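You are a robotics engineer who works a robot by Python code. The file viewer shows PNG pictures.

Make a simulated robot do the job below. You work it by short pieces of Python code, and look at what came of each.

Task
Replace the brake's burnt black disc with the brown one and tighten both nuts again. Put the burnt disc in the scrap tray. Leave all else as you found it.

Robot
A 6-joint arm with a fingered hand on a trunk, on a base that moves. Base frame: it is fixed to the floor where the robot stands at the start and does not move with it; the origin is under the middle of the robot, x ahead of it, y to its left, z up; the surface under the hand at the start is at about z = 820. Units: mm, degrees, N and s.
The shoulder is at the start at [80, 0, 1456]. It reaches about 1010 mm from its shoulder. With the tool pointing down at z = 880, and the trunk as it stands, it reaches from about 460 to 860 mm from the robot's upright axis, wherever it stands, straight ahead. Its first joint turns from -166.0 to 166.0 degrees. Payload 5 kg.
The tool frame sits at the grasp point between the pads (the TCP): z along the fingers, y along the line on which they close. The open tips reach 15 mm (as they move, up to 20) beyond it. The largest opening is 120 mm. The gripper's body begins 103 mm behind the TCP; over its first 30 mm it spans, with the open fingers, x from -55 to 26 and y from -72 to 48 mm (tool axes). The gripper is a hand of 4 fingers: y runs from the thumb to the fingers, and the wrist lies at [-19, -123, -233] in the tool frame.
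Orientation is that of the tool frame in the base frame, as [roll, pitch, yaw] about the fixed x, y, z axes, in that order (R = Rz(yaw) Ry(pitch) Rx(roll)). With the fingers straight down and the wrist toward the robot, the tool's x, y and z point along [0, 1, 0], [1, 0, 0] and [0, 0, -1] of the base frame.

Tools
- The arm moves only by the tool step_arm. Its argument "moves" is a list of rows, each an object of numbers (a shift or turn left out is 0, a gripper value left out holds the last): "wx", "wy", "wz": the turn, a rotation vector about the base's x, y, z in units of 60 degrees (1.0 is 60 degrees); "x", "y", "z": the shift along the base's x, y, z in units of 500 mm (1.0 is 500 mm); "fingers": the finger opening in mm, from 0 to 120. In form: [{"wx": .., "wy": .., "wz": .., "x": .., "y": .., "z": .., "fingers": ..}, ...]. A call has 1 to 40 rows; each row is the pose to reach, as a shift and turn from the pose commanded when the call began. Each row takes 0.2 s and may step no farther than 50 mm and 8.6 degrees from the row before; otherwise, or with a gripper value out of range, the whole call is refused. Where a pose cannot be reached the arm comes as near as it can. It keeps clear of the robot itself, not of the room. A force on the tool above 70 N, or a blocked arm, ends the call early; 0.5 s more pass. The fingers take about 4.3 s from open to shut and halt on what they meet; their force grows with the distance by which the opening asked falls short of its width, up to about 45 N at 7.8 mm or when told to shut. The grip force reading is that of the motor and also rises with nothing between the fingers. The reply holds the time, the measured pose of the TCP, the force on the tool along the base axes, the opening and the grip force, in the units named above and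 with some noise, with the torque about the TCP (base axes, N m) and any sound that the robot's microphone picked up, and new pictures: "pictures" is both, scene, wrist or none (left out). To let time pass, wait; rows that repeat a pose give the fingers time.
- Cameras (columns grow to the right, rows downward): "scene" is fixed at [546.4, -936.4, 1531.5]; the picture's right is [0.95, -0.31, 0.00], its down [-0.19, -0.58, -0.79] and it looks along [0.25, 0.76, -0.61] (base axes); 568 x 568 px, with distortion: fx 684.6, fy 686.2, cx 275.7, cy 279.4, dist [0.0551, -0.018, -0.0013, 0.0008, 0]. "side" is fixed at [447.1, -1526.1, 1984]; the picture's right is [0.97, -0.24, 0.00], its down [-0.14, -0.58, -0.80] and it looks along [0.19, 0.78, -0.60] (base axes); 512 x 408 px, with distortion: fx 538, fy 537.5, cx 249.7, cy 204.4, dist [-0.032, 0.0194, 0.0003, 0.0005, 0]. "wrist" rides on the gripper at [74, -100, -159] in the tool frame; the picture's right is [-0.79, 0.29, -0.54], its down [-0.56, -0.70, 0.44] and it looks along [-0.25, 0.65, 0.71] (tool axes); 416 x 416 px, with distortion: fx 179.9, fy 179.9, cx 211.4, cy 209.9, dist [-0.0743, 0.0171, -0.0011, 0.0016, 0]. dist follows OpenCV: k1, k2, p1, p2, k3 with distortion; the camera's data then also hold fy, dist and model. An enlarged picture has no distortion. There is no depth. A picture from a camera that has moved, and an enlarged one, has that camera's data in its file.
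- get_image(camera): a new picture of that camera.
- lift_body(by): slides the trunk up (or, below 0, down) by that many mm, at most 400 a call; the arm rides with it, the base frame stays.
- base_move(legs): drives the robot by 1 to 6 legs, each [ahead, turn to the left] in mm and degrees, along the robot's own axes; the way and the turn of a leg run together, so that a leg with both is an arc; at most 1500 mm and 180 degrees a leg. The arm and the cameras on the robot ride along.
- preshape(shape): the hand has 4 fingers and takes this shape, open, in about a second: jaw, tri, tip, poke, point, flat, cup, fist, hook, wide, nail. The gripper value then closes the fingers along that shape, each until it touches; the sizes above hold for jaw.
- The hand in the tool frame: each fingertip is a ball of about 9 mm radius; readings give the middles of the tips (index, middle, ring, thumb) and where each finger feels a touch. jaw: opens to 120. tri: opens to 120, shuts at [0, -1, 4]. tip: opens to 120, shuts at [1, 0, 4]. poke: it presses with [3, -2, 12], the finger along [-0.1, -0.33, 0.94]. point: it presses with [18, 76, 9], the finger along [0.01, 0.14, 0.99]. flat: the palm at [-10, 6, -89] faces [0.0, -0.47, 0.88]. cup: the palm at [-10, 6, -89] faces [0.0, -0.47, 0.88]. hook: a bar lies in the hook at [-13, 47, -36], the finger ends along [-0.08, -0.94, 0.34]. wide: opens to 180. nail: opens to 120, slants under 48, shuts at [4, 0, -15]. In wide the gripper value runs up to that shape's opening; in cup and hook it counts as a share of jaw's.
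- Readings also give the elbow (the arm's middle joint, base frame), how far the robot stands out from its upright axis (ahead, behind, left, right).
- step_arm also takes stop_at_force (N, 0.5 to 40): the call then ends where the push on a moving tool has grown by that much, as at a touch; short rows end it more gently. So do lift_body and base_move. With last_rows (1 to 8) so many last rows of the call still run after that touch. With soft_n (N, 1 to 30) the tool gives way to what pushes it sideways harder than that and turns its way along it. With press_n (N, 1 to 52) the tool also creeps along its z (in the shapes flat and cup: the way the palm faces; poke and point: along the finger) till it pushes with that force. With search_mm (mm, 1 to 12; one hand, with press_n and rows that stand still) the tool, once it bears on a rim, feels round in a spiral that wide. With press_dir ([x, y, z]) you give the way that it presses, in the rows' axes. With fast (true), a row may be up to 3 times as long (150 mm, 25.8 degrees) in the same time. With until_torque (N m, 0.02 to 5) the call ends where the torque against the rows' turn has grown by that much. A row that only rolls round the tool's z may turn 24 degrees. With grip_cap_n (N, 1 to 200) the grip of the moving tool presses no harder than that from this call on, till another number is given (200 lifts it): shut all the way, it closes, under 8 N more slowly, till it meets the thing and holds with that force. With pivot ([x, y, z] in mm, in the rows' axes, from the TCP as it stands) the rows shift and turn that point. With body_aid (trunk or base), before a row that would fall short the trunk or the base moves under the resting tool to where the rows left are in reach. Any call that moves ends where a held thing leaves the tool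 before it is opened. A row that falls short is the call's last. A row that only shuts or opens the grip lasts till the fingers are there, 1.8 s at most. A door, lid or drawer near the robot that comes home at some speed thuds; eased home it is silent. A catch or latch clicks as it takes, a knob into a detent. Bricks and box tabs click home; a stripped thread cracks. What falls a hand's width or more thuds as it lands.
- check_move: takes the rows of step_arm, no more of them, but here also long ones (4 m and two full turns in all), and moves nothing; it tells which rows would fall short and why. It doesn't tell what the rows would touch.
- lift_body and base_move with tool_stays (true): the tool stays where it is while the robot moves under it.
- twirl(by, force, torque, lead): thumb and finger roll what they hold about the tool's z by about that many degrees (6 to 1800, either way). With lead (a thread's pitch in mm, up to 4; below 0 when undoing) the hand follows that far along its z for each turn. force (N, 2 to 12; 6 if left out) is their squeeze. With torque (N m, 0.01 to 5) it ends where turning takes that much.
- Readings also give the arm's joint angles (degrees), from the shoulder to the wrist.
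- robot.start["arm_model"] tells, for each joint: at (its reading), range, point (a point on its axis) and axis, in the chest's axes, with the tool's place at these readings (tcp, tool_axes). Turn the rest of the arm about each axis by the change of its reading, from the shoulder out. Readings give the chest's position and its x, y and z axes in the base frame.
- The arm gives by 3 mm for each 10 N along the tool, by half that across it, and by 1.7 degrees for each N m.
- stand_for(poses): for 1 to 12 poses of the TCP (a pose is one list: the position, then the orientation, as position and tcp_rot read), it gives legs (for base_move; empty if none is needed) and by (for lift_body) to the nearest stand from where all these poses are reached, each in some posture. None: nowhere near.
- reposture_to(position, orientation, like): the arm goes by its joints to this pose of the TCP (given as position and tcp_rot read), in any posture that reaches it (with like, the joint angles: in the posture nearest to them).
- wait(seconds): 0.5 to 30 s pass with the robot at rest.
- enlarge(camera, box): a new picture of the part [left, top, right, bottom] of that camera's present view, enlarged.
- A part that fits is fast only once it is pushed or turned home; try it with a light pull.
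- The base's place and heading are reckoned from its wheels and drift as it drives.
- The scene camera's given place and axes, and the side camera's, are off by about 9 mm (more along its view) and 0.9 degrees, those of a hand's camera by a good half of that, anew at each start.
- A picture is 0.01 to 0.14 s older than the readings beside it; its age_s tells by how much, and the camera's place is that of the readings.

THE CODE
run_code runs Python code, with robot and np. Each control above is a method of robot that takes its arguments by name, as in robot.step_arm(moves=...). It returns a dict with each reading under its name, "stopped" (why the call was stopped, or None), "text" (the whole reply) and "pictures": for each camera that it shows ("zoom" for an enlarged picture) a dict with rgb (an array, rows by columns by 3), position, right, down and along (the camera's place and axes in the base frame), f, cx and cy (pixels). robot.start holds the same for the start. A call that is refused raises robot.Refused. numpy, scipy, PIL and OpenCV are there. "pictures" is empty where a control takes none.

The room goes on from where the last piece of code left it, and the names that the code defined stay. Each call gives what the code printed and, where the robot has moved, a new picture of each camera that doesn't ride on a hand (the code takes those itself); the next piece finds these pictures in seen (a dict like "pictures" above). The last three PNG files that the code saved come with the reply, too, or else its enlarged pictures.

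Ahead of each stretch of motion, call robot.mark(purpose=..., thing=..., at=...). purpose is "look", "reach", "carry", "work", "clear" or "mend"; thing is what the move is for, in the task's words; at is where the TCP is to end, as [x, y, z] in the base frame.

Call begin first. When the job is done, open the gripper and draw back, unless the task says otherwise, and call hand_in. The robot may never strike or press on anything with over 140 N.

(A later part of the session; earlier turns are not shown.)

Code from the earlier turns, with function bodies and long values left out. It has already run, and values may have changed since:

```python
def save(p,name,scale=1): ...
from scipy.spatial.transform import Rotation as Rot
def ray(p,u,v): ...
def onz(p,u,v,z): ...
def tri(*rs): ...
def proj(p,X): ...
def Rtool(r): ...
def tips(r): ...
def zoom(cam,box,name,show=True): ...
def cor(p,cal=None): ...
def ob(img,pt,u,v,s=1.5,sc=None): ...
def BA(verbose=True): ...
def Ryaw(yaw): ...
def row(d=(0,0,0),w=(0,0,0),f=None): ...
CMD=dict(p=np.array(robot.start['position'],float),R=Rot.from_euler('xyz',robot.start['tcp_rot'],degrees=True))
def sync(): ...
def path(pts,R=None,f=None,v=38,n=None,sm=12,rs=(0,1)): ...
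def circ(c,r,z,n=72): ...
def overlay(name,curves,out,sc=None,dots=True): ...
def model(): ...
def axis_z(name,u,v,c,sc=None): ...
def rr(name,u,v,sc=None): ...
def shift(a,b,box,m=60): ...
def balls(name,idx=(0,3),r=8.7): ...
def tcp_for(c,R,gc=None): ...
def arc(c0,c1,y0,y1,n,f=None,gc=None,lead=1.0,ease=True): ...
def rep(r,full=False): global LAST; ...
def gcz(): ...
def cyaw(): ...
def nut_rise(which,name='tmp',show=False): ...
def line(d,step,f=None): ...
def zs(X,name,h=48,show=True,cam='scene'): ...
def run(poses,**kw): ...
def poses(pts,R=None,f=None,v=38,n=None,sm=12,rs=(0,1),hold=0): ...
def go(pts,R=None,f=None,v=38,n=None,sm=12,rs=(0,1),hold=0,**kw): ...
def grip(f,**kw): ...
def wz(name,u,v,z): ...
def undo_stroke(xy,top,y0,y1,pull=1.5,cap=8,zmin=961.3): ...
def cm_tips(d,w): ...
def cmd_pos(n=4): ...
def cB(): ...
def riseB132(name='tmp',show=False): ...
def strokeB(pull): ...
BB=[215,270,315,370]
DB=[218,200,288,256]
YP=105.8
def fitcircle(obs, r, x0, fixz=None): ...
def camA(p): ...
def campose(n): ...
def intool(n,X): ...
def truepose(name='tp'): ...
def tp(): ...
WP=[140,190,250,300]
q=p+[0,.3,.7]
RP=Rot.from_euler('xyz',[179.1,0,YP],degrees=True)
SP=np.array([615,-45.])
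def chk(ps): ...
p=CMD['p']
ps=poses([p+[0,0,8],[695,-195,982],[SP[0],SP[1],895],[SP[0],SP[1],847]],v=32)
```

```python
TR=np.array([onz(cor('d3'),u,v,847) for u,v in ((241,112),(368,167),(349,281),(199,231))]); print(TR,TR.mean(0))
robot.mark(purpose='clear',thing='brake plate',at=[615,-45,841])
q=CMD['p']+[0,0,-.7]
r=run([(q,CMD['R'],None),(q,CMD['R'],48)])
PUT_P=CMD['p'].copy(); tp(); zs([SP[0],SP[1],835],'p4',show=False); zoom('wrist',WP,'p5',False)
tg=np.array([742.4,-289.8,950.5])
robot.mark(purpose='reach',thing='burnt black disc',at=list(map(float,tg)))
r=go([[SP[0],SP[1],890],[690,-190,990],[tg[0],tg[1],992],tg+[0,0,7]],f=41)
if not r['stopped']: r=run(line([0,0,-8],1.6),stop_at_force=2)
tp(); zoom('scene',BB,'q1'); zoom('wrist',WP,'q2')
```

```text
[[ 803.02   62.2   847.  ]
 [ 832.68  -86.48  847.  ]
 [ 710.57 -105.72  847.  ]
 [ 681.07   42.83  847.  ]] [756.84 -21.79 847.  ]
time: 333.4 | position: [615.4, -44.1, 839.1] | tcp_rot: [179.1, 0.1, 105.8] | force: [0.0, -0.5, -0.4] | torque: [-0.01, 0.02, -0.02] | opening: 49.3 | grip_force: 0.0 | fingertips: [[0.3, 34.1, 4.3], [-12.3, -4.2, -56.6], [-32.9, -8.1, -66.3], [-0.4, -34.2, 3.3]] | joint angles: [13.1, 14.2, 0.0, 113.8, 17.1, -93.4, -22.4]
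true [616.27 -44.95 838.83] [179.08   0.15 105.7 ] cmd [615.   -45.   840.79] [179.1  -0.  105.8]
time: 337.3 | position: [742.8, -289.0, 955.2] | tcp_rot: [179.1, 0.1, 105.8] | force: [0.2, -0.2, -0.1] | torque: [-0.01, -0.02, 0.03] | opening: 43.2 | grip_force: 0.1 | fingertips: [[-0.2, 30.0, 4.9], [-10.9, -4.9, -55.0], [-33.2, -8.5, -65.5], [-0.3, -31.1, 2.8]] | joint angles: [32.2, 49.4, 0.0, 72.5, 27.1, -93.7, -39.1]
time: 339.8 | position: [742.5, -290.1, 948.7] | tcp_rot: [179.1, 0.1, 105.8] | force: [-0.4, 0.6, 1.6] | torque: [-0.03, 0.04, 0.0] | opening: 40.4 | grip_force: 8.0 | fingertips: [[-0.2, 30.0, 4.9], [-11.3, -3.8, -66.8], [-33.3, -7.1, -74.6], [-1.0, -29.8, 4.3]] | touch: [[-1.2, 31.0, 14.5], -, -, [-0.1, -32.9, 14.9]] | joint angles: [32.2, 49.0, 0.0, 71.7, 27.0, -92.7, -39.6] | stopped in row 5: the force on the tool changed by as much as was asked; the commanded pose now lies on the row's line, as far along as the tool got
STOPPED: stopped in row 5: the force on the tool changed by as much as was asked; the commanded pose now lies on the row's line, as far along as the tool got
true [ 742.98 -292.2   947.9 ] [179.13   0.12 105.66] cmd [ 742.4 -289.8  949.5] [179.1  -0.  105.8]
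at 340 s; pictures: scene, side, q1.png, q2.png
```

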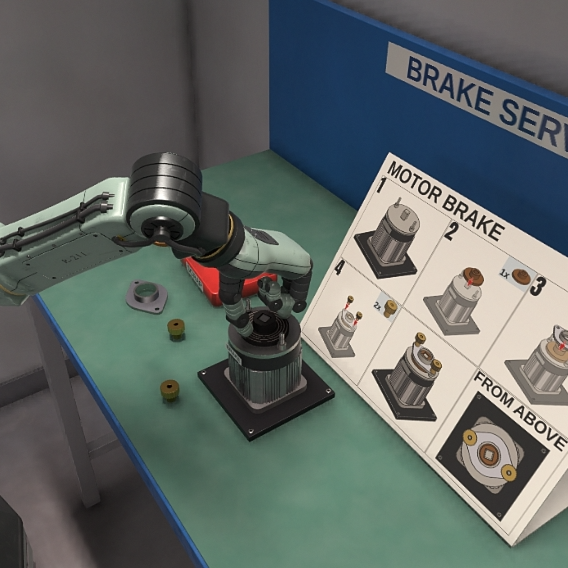

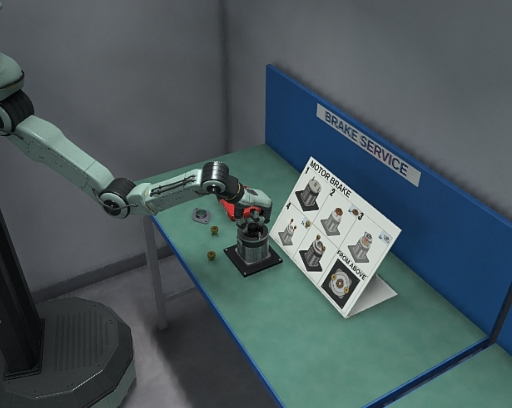

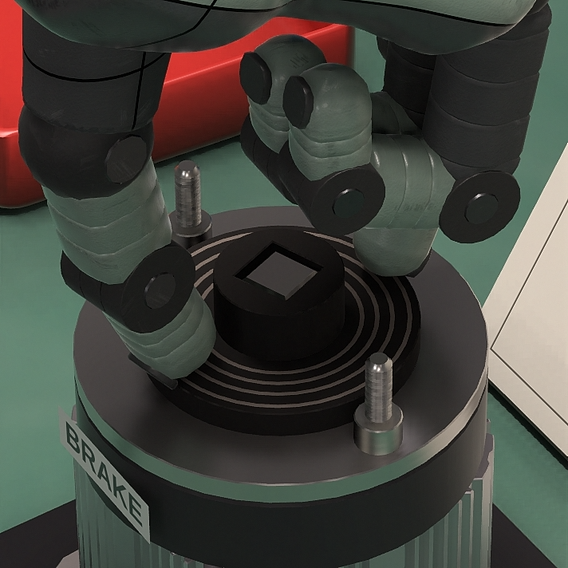

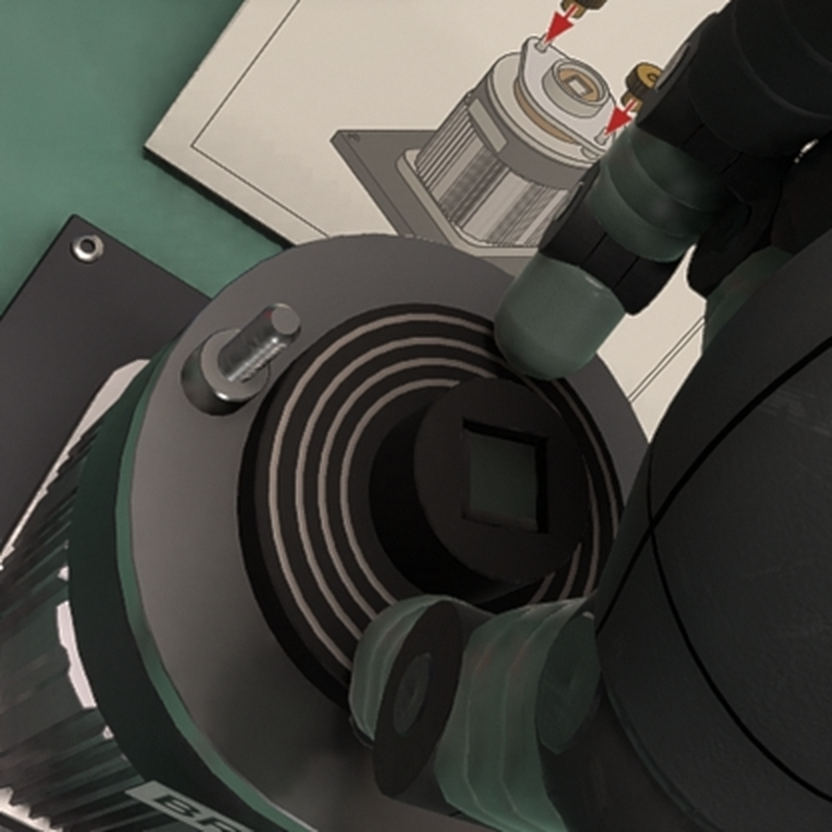

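```python
p=CMD['p'].copy(); q=p+[.6,1.1,2.0]
r=run([(q,RP,44),(q,RP,44)])
tp()
p,R=truepose()
if 949.6<p[2]<951.0:
    r=grip(20,grip_cap_n=12); tp()
zoom('scene',BB,'q3'); zoom('wrist',WP,'q4')
```

```text
time: 340.7 | position: [743.5, -290.1, 950.3] | tcp_rot: [179.1, 0.1, 105.8] | force: [0.3, -0.1, 0.0] | torque: [-0.01, 0.0, 0.0] | opening: 43.8 | grip_force: 0.0 | fingertips: [[0.1, 31.0, 4.8], [-11.2, -3.2, -58.1], [-32.9, -9.6, -66.4], [0.2, -32.6, 4.3]] | joint angles: [32.2, 49.1, 0.0, 71.9, 27.0, -92.9, -39.5]
true [ 741.92 -292.05  949.44] [179.12   0.07 105.61] cmd [ 743.  -288.7  951.5] [179.1   0.  105.8]
at 341 s; pictures: scene, side, q3.png, q4.png
```

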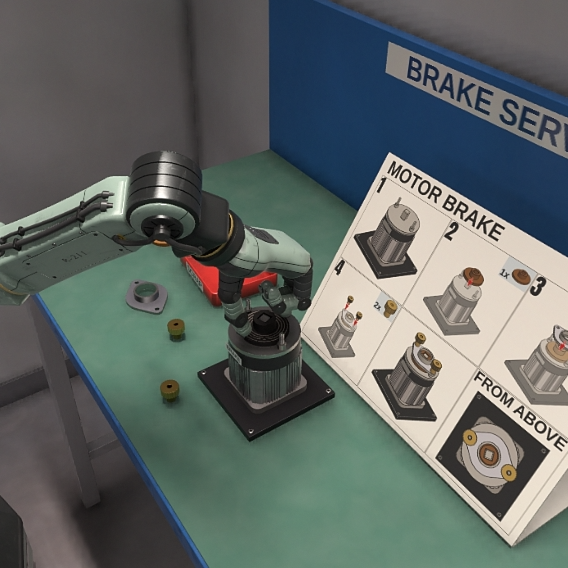

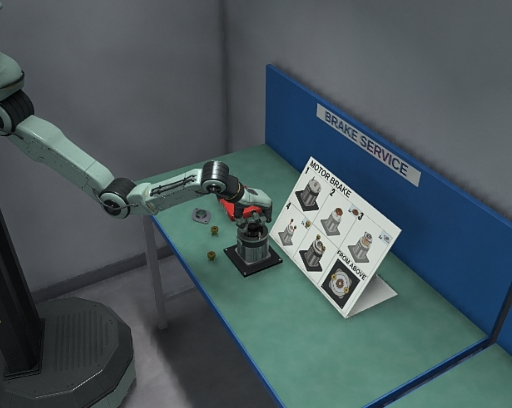

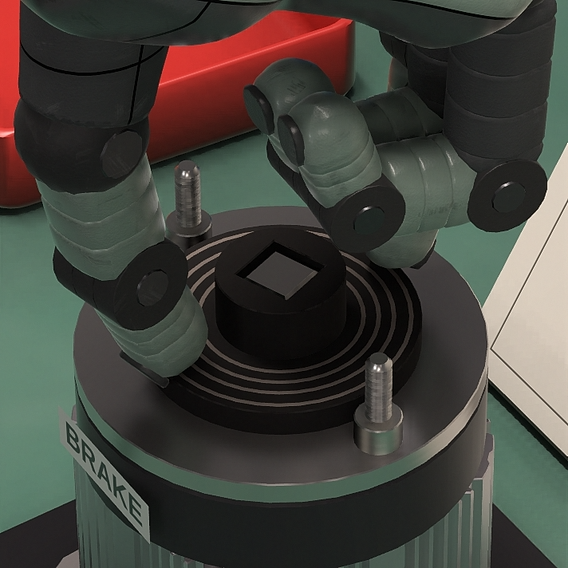

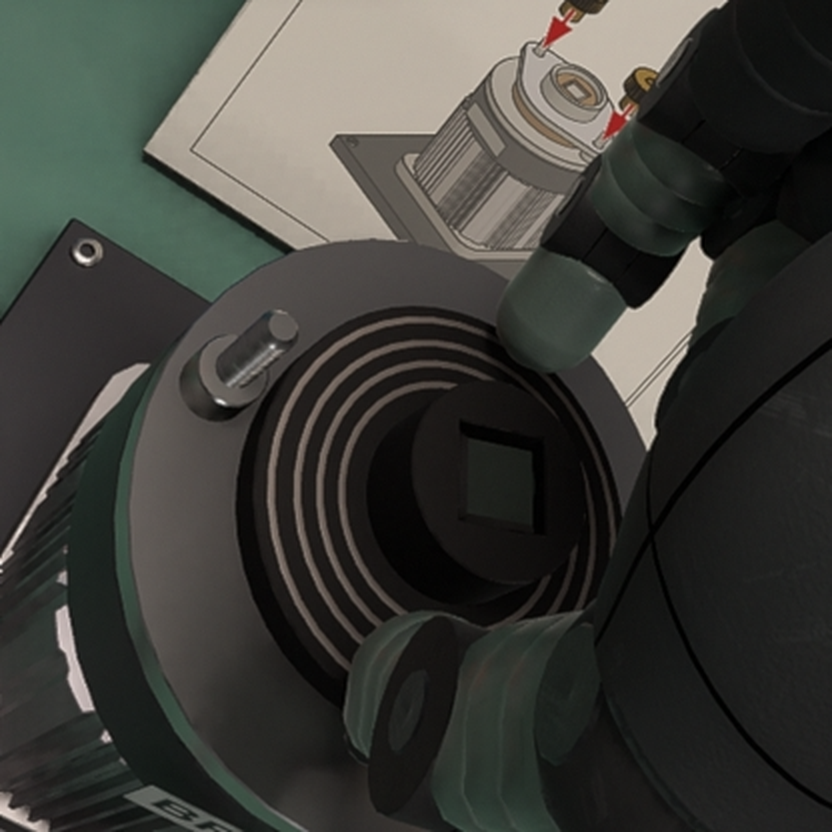

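```python
r=grip(20,grip_cap_n=12); tp()
zoom('scene',BB,'q3'); zoom('wrist',WP,'q4')
```

```text
time: 341.8 | position: [742.8, -289.9, 950.4] | tcp_rot: [179.1, 0.1, 105.8] | force: [-1.4, -0.7, 1.0] | mean force: [-0.4, -0.34, 0.5] | torque: [0.0, -0.03, -0.01] | opening: 27.1 | grip_force: 9.7 | fingertips: [[0.8, 21.0, 3.8], [-11.7, -4.0, -62.1], [-33.9, -7.9, -70.6], [0.5, -23.0, 2.5]] | touch: [[1.0, 13.9, 4.0], -, -, [0.8, -14.7, 3.1]] | joint angles: [32.2, 49.1, 0.0, 71.9, 27.0, -93.0, -39.5]
true [ 743.57 -291.16  949.83] [179.02   0.08 105.59] cmd [ 743.  -288.7  951.5] [179.1   0.  105.8]
at 342 s; pictures: scene, side, q3.png, q4.png
```

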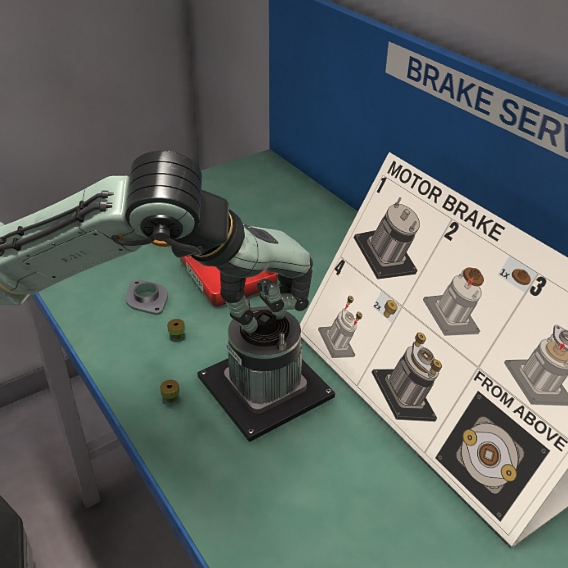

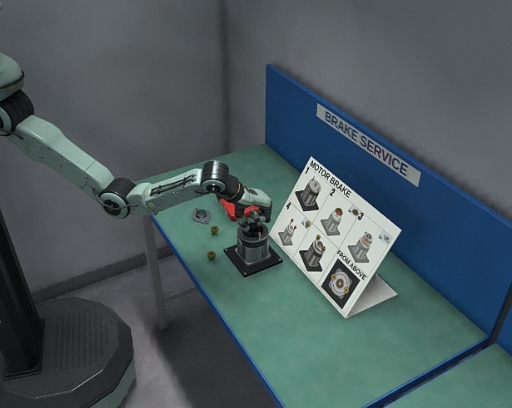

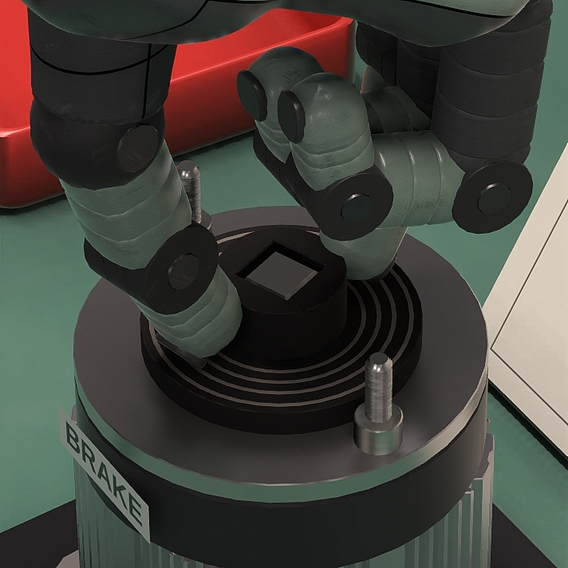

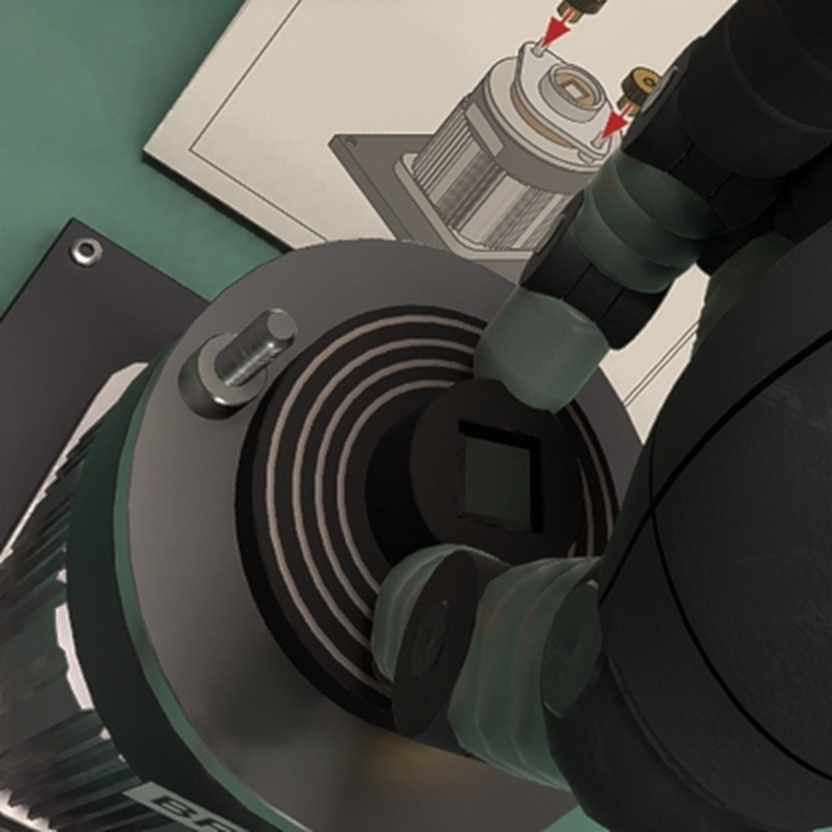

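```python
DISC_GRIP=CMD['p'].copy()
robot.mark(purpose='carry',thing='burnt black disc',at=[757,-22,845])
r=go([CMD['p']+[0,0,28]],n=7,stop_at_force=6)
tp()
zoom('scene',BB,'q5'); zoom('wrist',WP,'q6'); zoom('side',DB,'q7',False)
```

```text
time: 343.5 | position: [741.9, -289.8, 977.8] | tcp_rot: [179.1, 0.1, 105.8] | force: [0.0, 0.8, -1.1] | torque: [-0.03, 0.01, -0.01] | opening: 26.4 | grip_force: 12.0 | fingertips: [[0.8, 21.0, 3.8], [-11.1, -3.5, -67.8], [-33.9, -5.0, -77.7], [0.5, -21.8, 2.8]] | touch: [[0.7, 15.5, 4.0], -, -, [1.0, -14.7, 3.0]] | joint angles: [32.2, 50.8, 0.0, 73.3, 27.1, -95.7, -38.1]
true [ 741.57 -290.47  977.31] [179.13   0.13 105.64] cmd [ 743.  -288.7  979.5] [179.1  -0.  105.8]
at 344 s; pictures: scene, side, q5.png, q6.png
```

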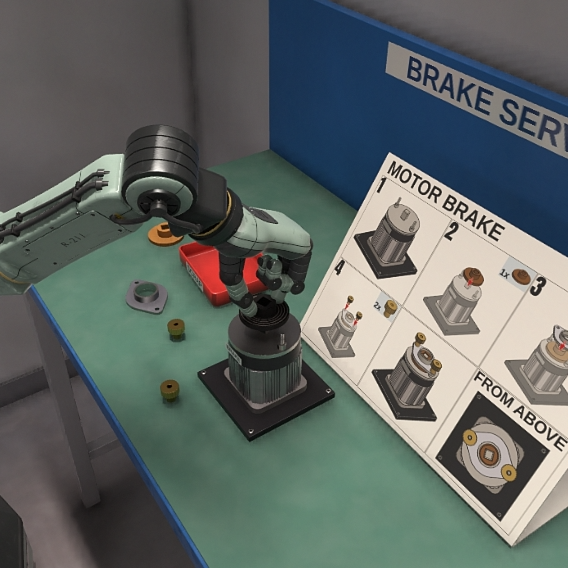

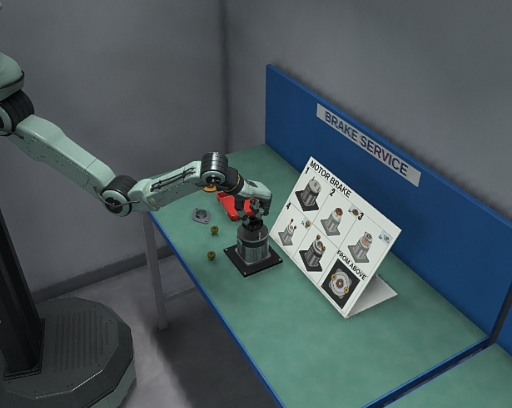

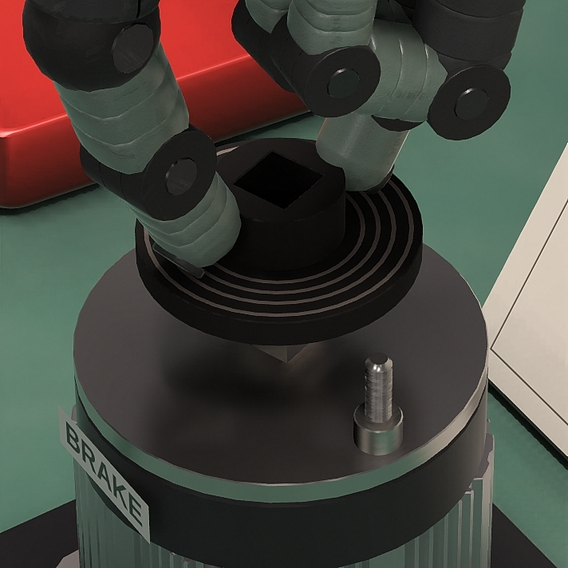

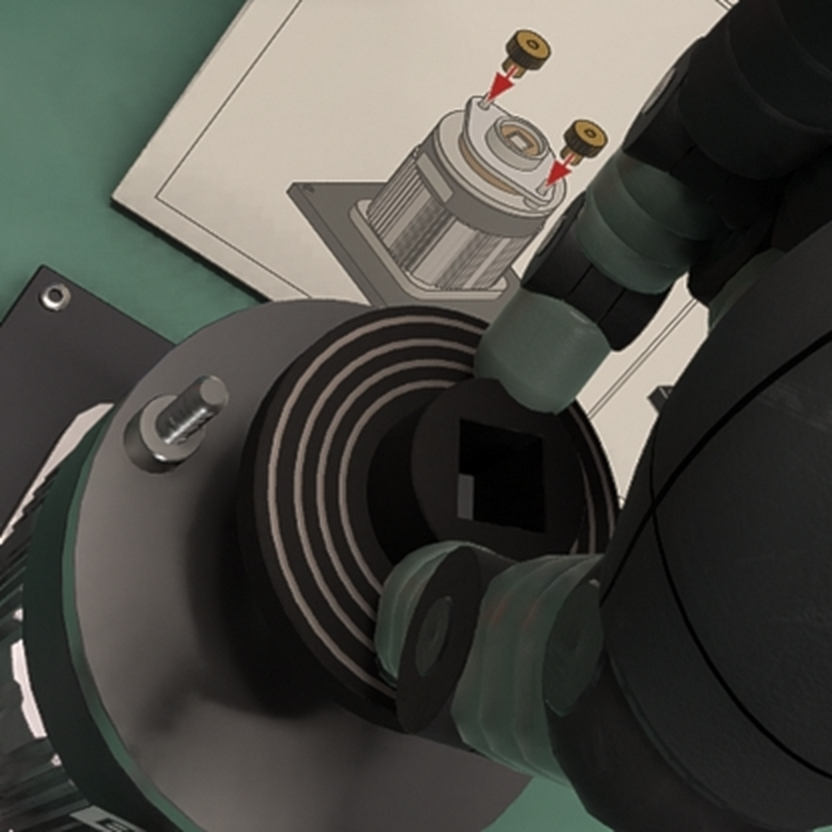

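```python
def RPy(y): return Rot.from_euler('xyz',[179.1,0,y],degrees=True)
p=CMD['p']; TC=np.array([756,-22.])
ps=poses([p+[0,0,12],[748,-180,988],[TC[0],TC[1],915],[TC[0],TC[1],853]],R=RPy(92),v=36,rs=(.1,.9))
if chk(ps):
    r=run(ps)
    if not r['stopped']: r=run(line([0,0,-13],1.6),stop_at_force=2.5)
    tp(); zs([TC[0],TC[1],835],'r1',60); zoom('scene',BB,'r3'); zoom('side',DB,'r4')
```

```text
every row is in reach
time: 347.0 | position: [757.0, -21.4, 852.3] | tcp_rot: [179.2, -0.1, 91.9] | force: [-0.2, -0.3, -0.9] | torque: [0.03, 0.02, 0.01] | opening: 26.4 | grip_force: 12.1 | fingertips: [[0.8, 21.0, 3.8], [-11.1, -3.5, -67.8], [-33.9, -5.0, -77.7], [0.5, -21.8, 2.8]] | touch: [[1.2, 15.4, 3.6], -, -, [0.7, -14.2, 3.2]] | joint angles: [4.8, 30.5, 0.0, 89.7, 4.3, -82.6, -5.9]
time: 348.8 | position: [755.9, -20.2, 846.0] | tcp_rot: [179.1, -0.1, 91.9] | force: [1.5, -0.1, 1.3] | torque: [0.0, -0.03, 0.02] | opening: 27.1 | grip_force: 12.1 | fingertips: [[0.8, 21.0, 3.8], [-11.1, -3.5, -67.8], [-33.9, -5.0, -77.7], [0.5, -21.8, 2.8]] | touch: [[1.3, 15.2, 3.8], -, -, [0.9, -12.8, 3.2]] | joint angles: [4.8, 30.1, 0.0, 89.5, 4.3, -81.9, -5.9] | stopped in row 6: the force on the tool changed by as much as was asked; the commanded pose now lies on the row's line, as far along as the tool got
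STOPPED: stopped in row 6: the force on the tool changed by as much as was asked; the commanded pose now lies on the row's line, as far along as the tool got
true [756.31 -23.36 846.27] [179.28  -0.09  92.  ] cmd [756.   -22.   845.99] [179.1   0.   92. ]
at 349 s; pictures: scene, side, r1.png, r3.png, r4.png
```

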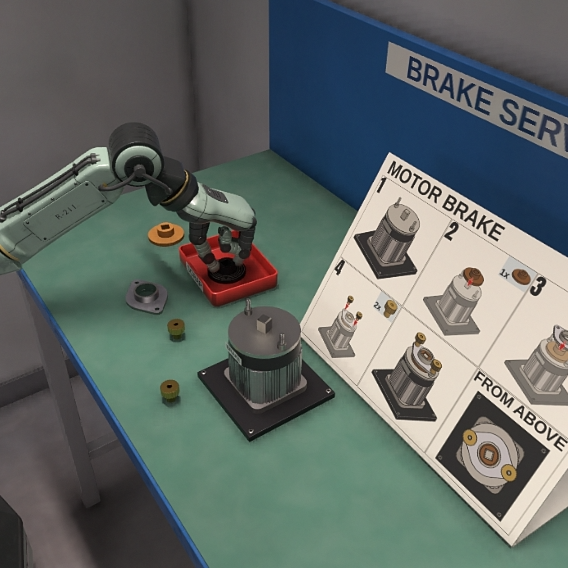

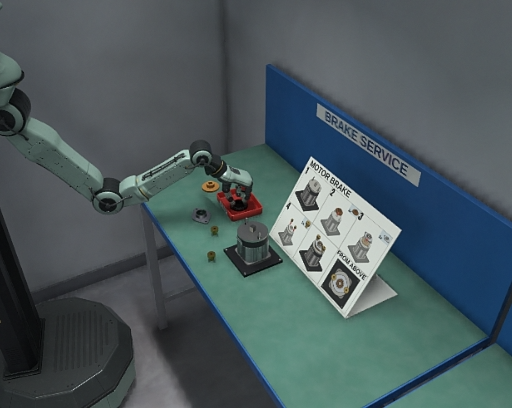

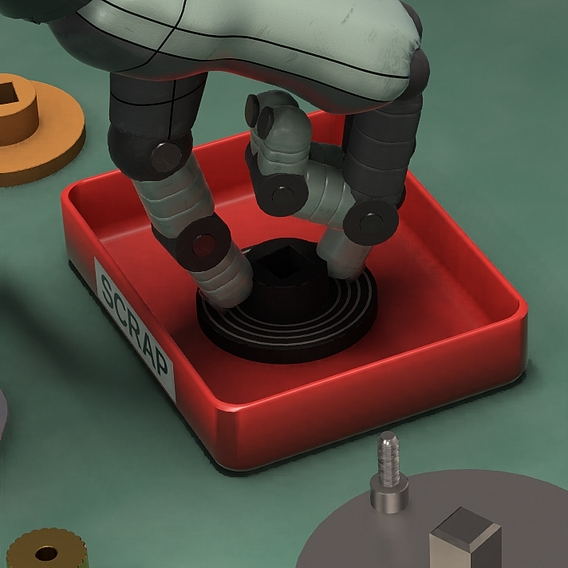

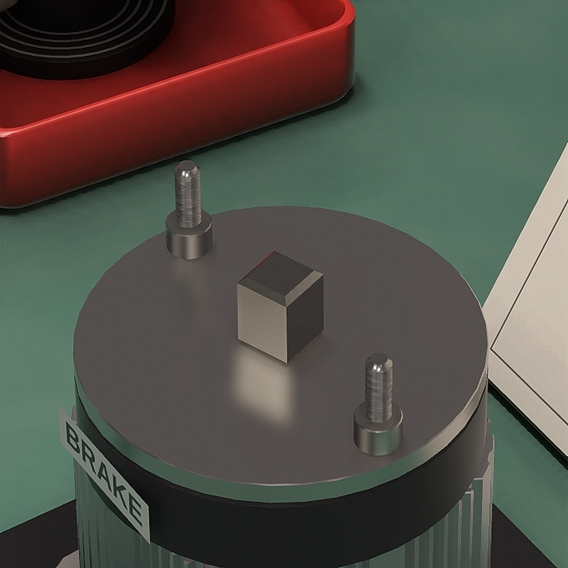

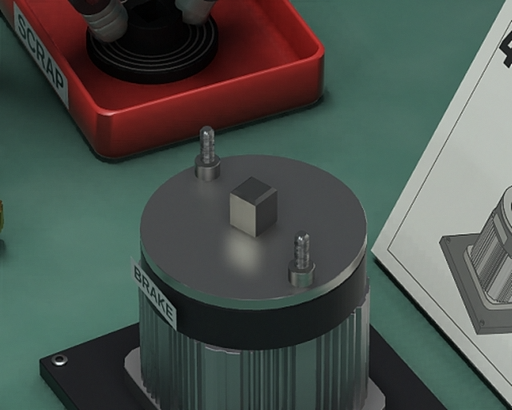

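```python
def sq(name,uvs,z):
    P=np.array([wz(name,u,v,z) for u,v in uvs]); E=np.diff(np.vstack([P,P[:1]]) if len(P)==4 else P,axis=0)
    a=np.degrees(np.arctan2(E[:,1],E[:,0])); a=(a+45)%90-45
    c=P.mean(0) if len(P)==4 else (P[0]+P[2])/2
    return c,a,a.mean(),np.linalg.norm(E,axis=1)
print(sq('r3',[(237,285),(286,306),(323,276)],943.7)); print(sq('r3',[(243,276),(277,251),(316,269),(284,295)],945.7)); print(sq('r3',[(239,339),(287,362),(323,332)],927.7))
print(sq('q4',[(459,419),(541,436),(544,534),(457,517)],947.7))
print(sq('b2',[(240,217),(303,206),(314,238),(250,250)],840)); print(sq('e2',[(401,391),(438,338),(496,372),(460,424)],840))
robot.mark(purpose='clear',thing='burnt black disc',at=[756,-22,846])
grip(38)
CD=np.array([678.6,122.0]); R=RPy(73); tg=tcp_for([CD[0],CD[1],839],R)
robot.mark(purpose='reach',thing='brown disc',at=list(map(float,tg)))
r=go([[TC[0],TC[1],895],[tg[0],tg[1],895],tg+[0,0,14]],R=R,f=36,rs=(.15,.9),v=32)
tp(); zs([CD[0],CD[1],838],'s1',40); zoom('wrist',WP,'s2')
```

```text
(array([ 743.14, -288.79,  943.7 ]), array([39.74, 33.24]), np.float64(36.48795105422158), array([13.4 , 13.33]))
(array([ 743.27, -288.38,  945.7 ]), array([30.99, 37.38, 33.41, 37.61]), np.float64(34.84551829422186), array([11.64, 11.  , 11.55, 11.5 ]))
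(array([ 742.93, -289.85,  927.7 ]), array([37.24, 33.53]), np.float64(35.38242145189602), array([13.67, 13.18]))
(array([ 742.48, -289.64,  947.7 ]), array([36.76, 36.89, 35.29, 35.85]), np.float64(36.197636623027606), array([14.26, 14.7 , 14.53, 14.33]))
(array([679.61, 122.29, 840.  ]), array([ 0.6 , -0.43,  1.73, -1.11]), np.float64(0.1988838917162834), array([14.75, 13.96, 14.92, 14.26]))
(array([679.64, 120.79, 840.  ]), array([ 0.71, -0.53, -0.31,  0.21]), np.float64(0.0206754686727475), array([14.34, 14.73, 14.15, 14.48]))
time: 350.2 | position: [756.0, -20.1, 845.8] | tcp_rot: [179.2, -0.1, 91.9] | force: [0.3, -0.2, -0.5] | mean force: [0.11, -0.14, 0.67] | torque: [-0.01, 0.0, 0.01] | opening: 37.7 | grip_force: 0.1 | fingertips: [[0.8, 25.0, 3.6], [-10.9, -2.6, -67.9], [-33.6, -4.5, -76.8], [0.0, -28.0, 3.4]] | joint angles: [4.8, 30.1, 0.0, 89.4, 4.3, -81.9, -5.9]
time: 353.3 | position: [679.3, 121.0, 859.9] | tcp_rot: [179.1, -0.2, 72.9] | force: [0.7, -0.5, -0.1] | torque: [0.03, -0.02, 0.04] | opening: 39.0 | grip_force: 0.3 | fingertips: [[1.3, 28.0, 4.4], [-11.1, -4.1, -54.8], [-33.2, -8.0, -64.8], [0.2, -29.2, 2.8]] | joint angles: [-16.3, 23.2, 0.0, 103.4, -19.8, -93.3, 26.5]
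true [679.59 120.04 858.17] [179.09  -0.1   72.82] cmd [678.87 121.39 856.81] [179.1   0.   73. ]
at 353 s; pictures: scene, side, s1.png, s2.png
```

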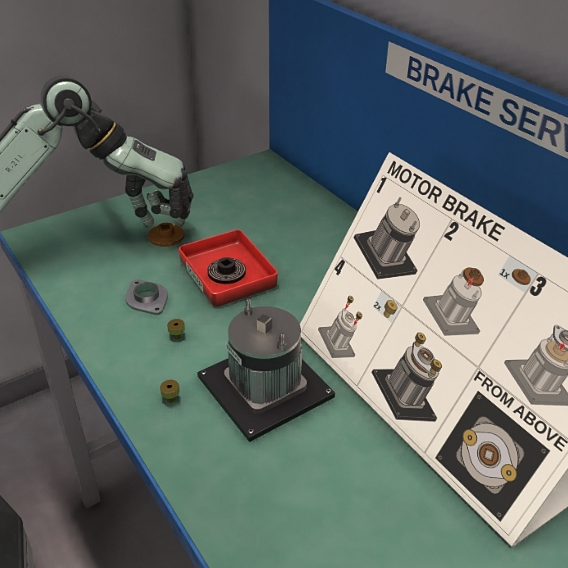

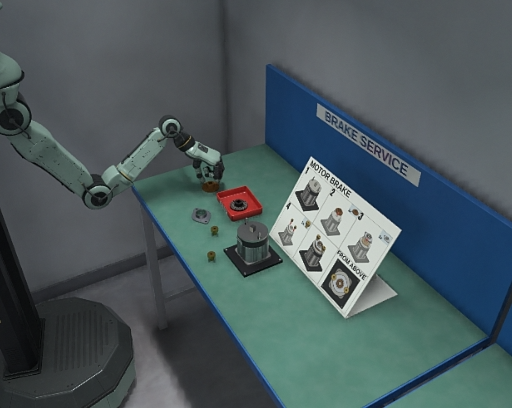

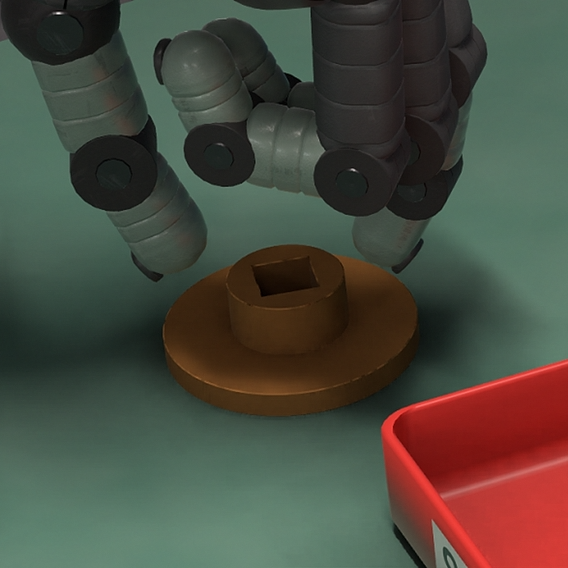

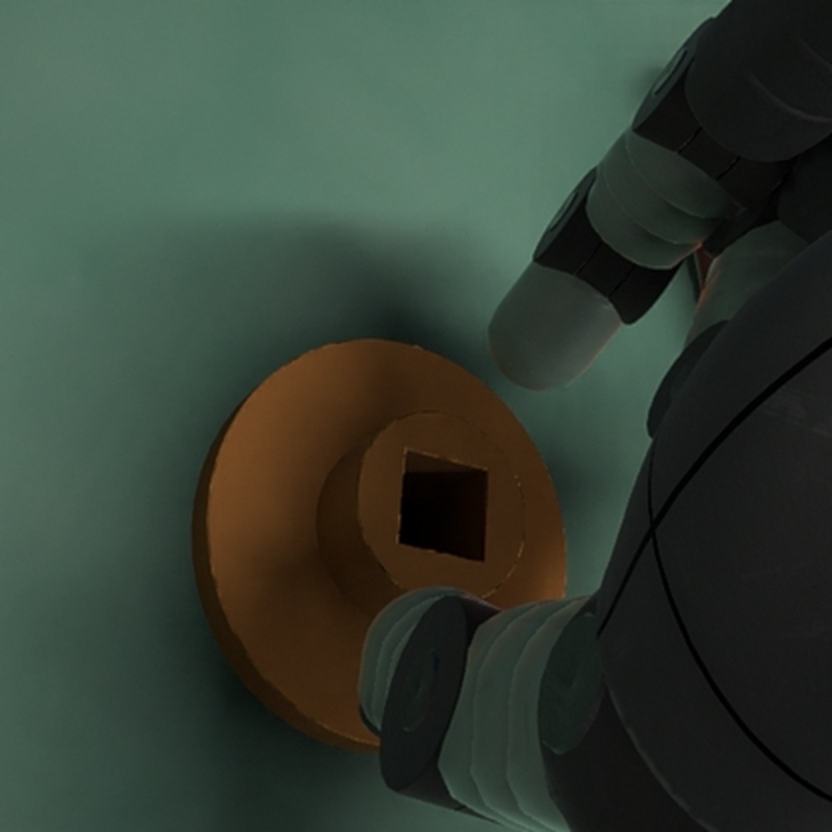

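```python
def ctr(uvs):
    a,b,c,d=[np.array([u,v,1.]) for u,v in uvs]; x=np.cross(np.cross(a,c),np.cross(b,d)); return x[:2]/x[2]
hw=[(405,449),(488,470),(485,563),(398,542)]; hs=[(252,266),(309,256),(319,286),(261,297)]
X,e=tri(rr('s2',*ctr(hw)),rr('s1',*ctr(hs)));print(X,e,intool('s2',X)); print(sq('s2',hw,X[2]))
rim=[('s2',207,520),('s2',375,339),('s2',566,545),('s2',300,718),('s2',253,392),('s2',500,400)]
for z in (824,826,828): print(z,fitcircle(rim,None,[679,121,z],z))
bw=[(459,419),(541,436),(544,534),(457,517)]
Xb=wz('q4',*ctr(bw),947.7);print('black in tool',intool('q4',Xb))
rimb=[('q4',252,500),('q4',420,306),('q4',616,500),('q4',350,685)]
for z in (931.7,933.7,935.7): print(z,fitcircle(rimb,None,[742,-290,z],z))
overlay('s1',balls('s1')+[circ(X,15,X[2]),circ(X,32,X[2]-14,120),circ(X,32,X[2]-20,120)],'o1.png');overlay('s2',[circ(X,15,X[2]),circ(X,32,X[2]-14,120),circ(X,32,X[2]-20,120)],'o2.png')
overlay('q4',[circ(Xb,15,Xb[2]),circ(Xb,32,Xb[2]-14,120),circ(Xb,32,Xb[2]-20,120)],'o3.png')
```

```text
[679.75 122.11 839.97] [0.1401142944204828, 0.14011429442026746] [ 1.99 -0.75 18.19]
(array([679.58, 122.04, 839.97]), array([ 0.66,  1.5 , -0.56,  1.12]), np.float64(0.6780660634159155), array([14.94, 14.66, 15.04, 14.34]))
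824 (array([679.93, 121.23, 824.  ,  32.74]), np.float64(0.2655101177925516))
826 (array([679.19, 122.23, 826.  ,  32.39]), np.float64(0.2627168323244007))
828 (array([678.46, 123.24, 828.  ,  32.05]), np.float64(0.25992349335690434))
black in tool [ 1.86 -0.65  2.12]
931.7 (array([ 743.79, -289.79,  931.7 ,   32.17]), np.float64(0.24693873115651144))
933.7 (array([ 742.51, -289.3 ,  933.7 ,   31.8 ]), np.float64(0.24409575618349777))
935.7 (array([ 741.23, -288.81,  935.7 ,   31.43]), np.float64(0.2412527819950725))
at 353 s; pictures: o1.png, o2.png, o3.png
```

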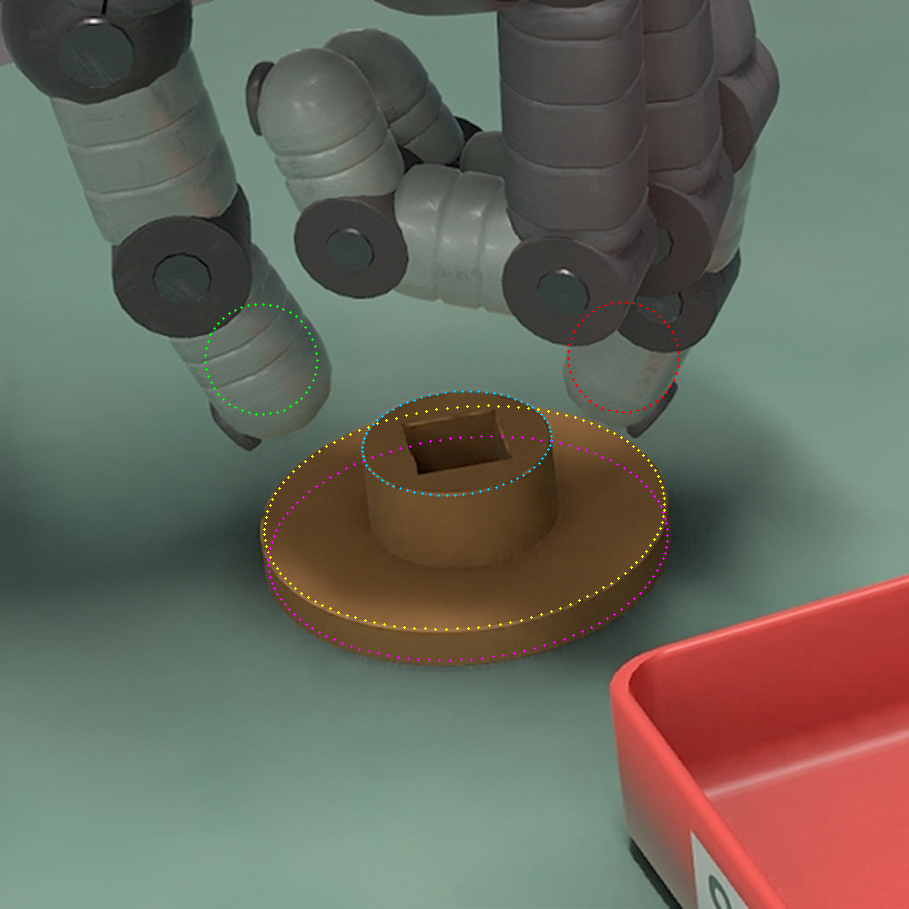

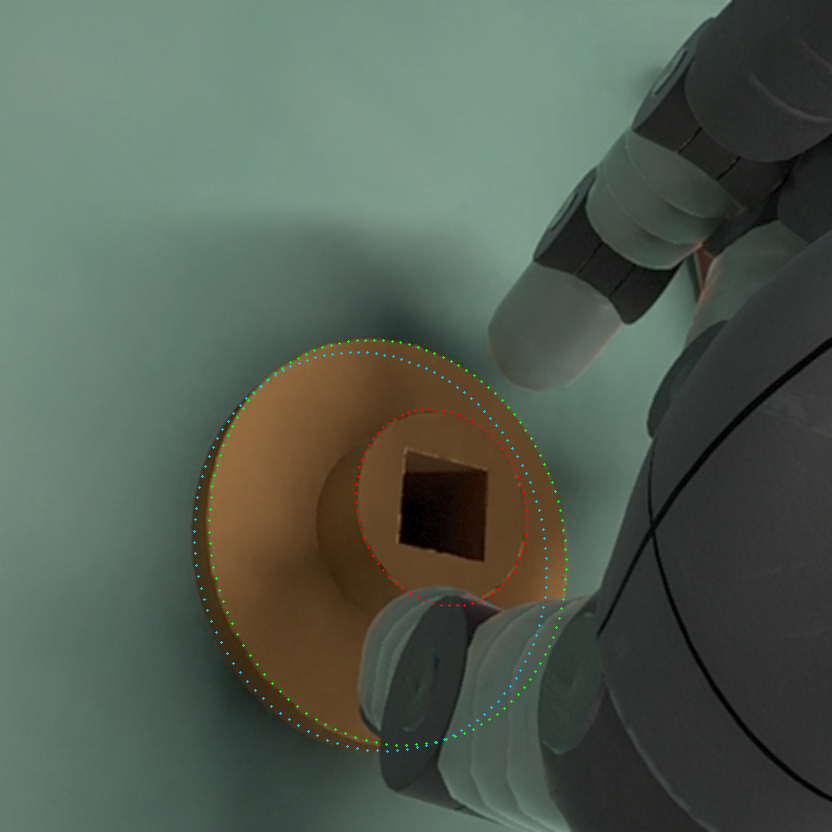

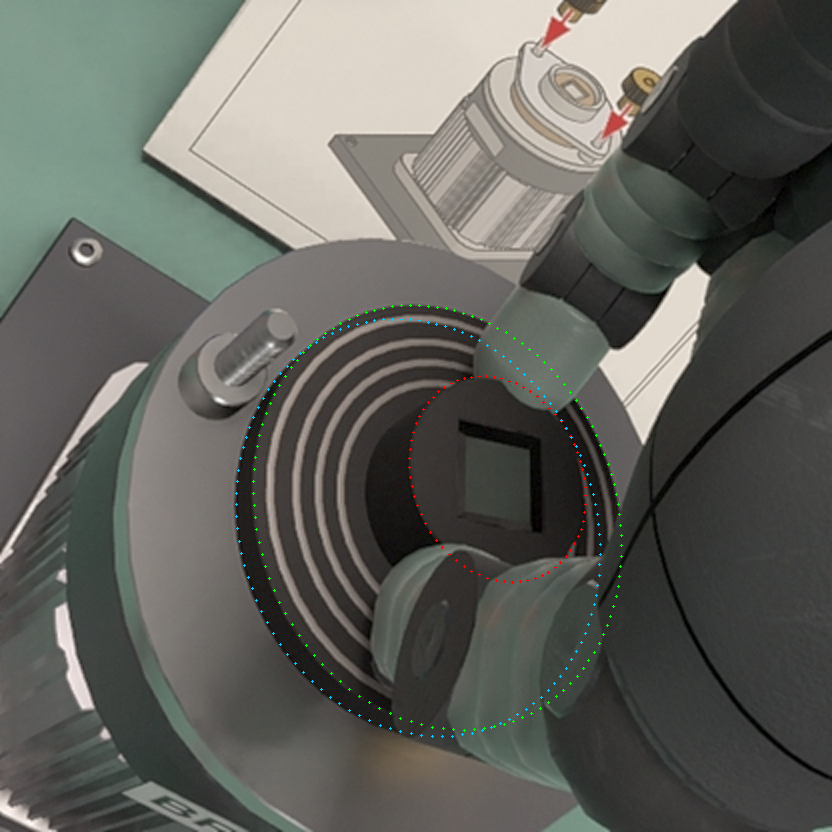

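```python
R=RPy(70.4); tg=CMD['p']+CMD['R'].apply([0.1,-0.1,15.6])
r=go([tg],R=R,n=5,stop_at_force=2.5)
zoom('wrist',WP,'s3',False)
r=grip(20,grip_cap_n=12); tp()
zs([CD[0],CD[1],838],'s4',40); zoom('wrist',WP,'s5')
```

```text
time: 354.7 | position: [678.5, 121.7, 842.9] | tcp_rot: [179.2, -0.3, 70.4] | force: [-0.4, 0.1, 1.6] | torque: [0.02, 0.06, 0.04] | opening: 39.3 | grip_force: 0.1 | fingertips: [[1.3, 28.0, 4.4], [-11.1, -4.1, -54.8], [-33.2, -8.0, -64.8], [0.7, -28.0, 2.8]] | touch: [-, -, -, [2.9, -31.6, 15.1]] | joint angles: [-16.9, 22.4, 0.0, 101.6, -21.3, -91.8, 29.7]
time: 356.0 | position: [678.5, 121.7, 842.8] | tcp_rot: [179.2, -0.3, 70.4] | force: [0.8, 0.9, 2.1] | mean force: [0.14, -0.3, 2.21] | torque: [0.02, 0.03, -0.03] | opening: 26.8 | grip_force: 11.8 | fingertips: [[0.6, 21.3, 4.9], [-11.4, -5.5, -62.8], [-33.0, -8.2, -73.0], [0.5, -21.8, 2.8]] | touch: [[0.8, 15.5, 5.3], -, -, [1.1, -15.5, 4.3]] | joint angles: [-16.9, 22.4, 0.0, 101.6, -21.3, -91.8, 29.7]
true [679.99 119.67 841.96] [179.16  -0.17  70.41] cmd [679.04 121.45 841.21] [179.1   0.   70.4]
at 356 s; pictures: scene, side, s4.png, s5.png
```

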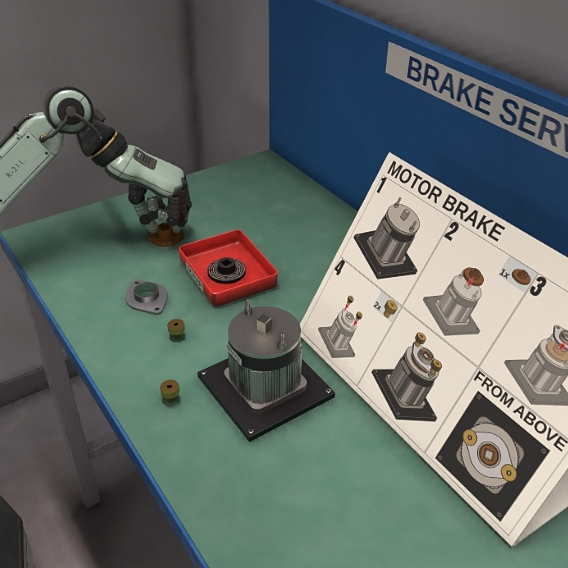

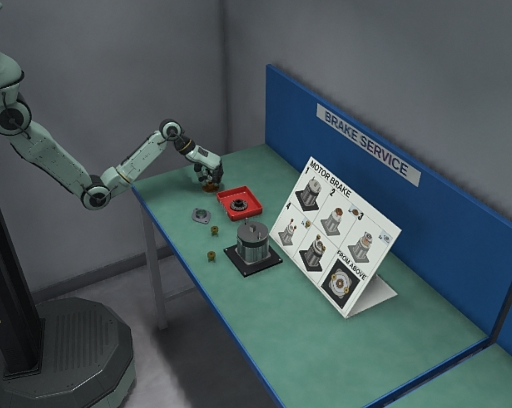

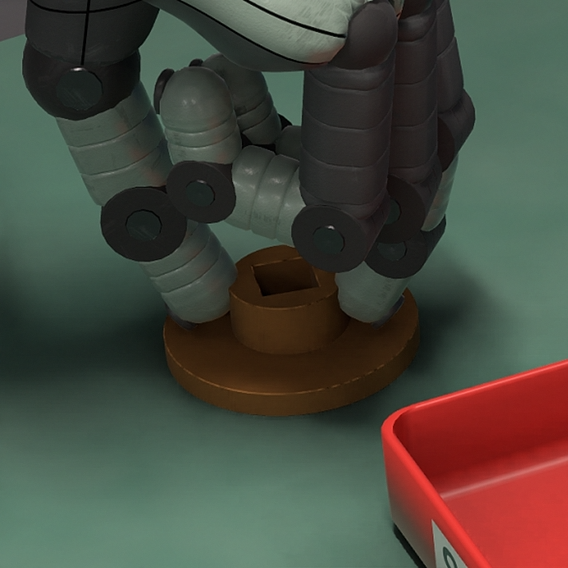

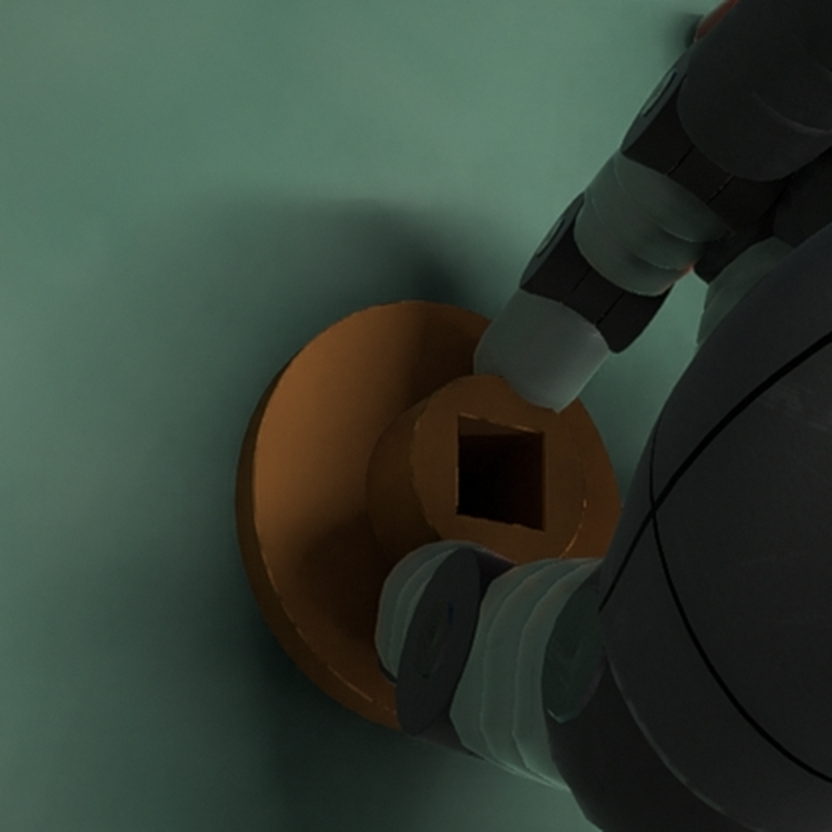

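```python
robot.mark(purpose='carry',thing='brown disc',at=[743,-289,950])
p=CMD['p']; H=np.array([743,-288.9,971.])
ps=poses([[p[0],p[1],895],[724,-170,995],[H[0],H[1],995],H],R=RPy(YP),v=38,rs=(.08,.85),hold=1)
if chk(ps):
    r=run(ps); tp()
    zoom('scene',BB,'t1'); zoom('wrist',WP,'t2'); zoom('side',DB,'t3',False)
```

```text
every row is in reach
time: 361.0 | position: [743.8, -289.3, 971.0] | tcp_rot: [179.1, 0.2, 105.6] | force: [-0.9, 0.3, -0.8] | torque: [0.01, -0.01, 0.02] | opening: 26.5 | grip_force: 12.0 | fingertips: [[0.6, 21.3, 4.9], [-10.9, -2.6, -69.5], [-33.3, -5.0, -78.2], [0.5, -21.8, 2.8]] | touch: [[1.2, 15.3, 5.3], -, -, [0.8, -15.0, 3.7]] | joint angles: [32.0, 50.5, 0.0, 73.0, 26.9, -95.0, -38.3]
true [ 743.62 -290.35  971.58] [179.19   0.2  105.47] cmd [ 743.  -288.9  971. ] [179.1  -0.  105.8]
at 361 s; pictures: scene, side, t1.png, t2.png
```

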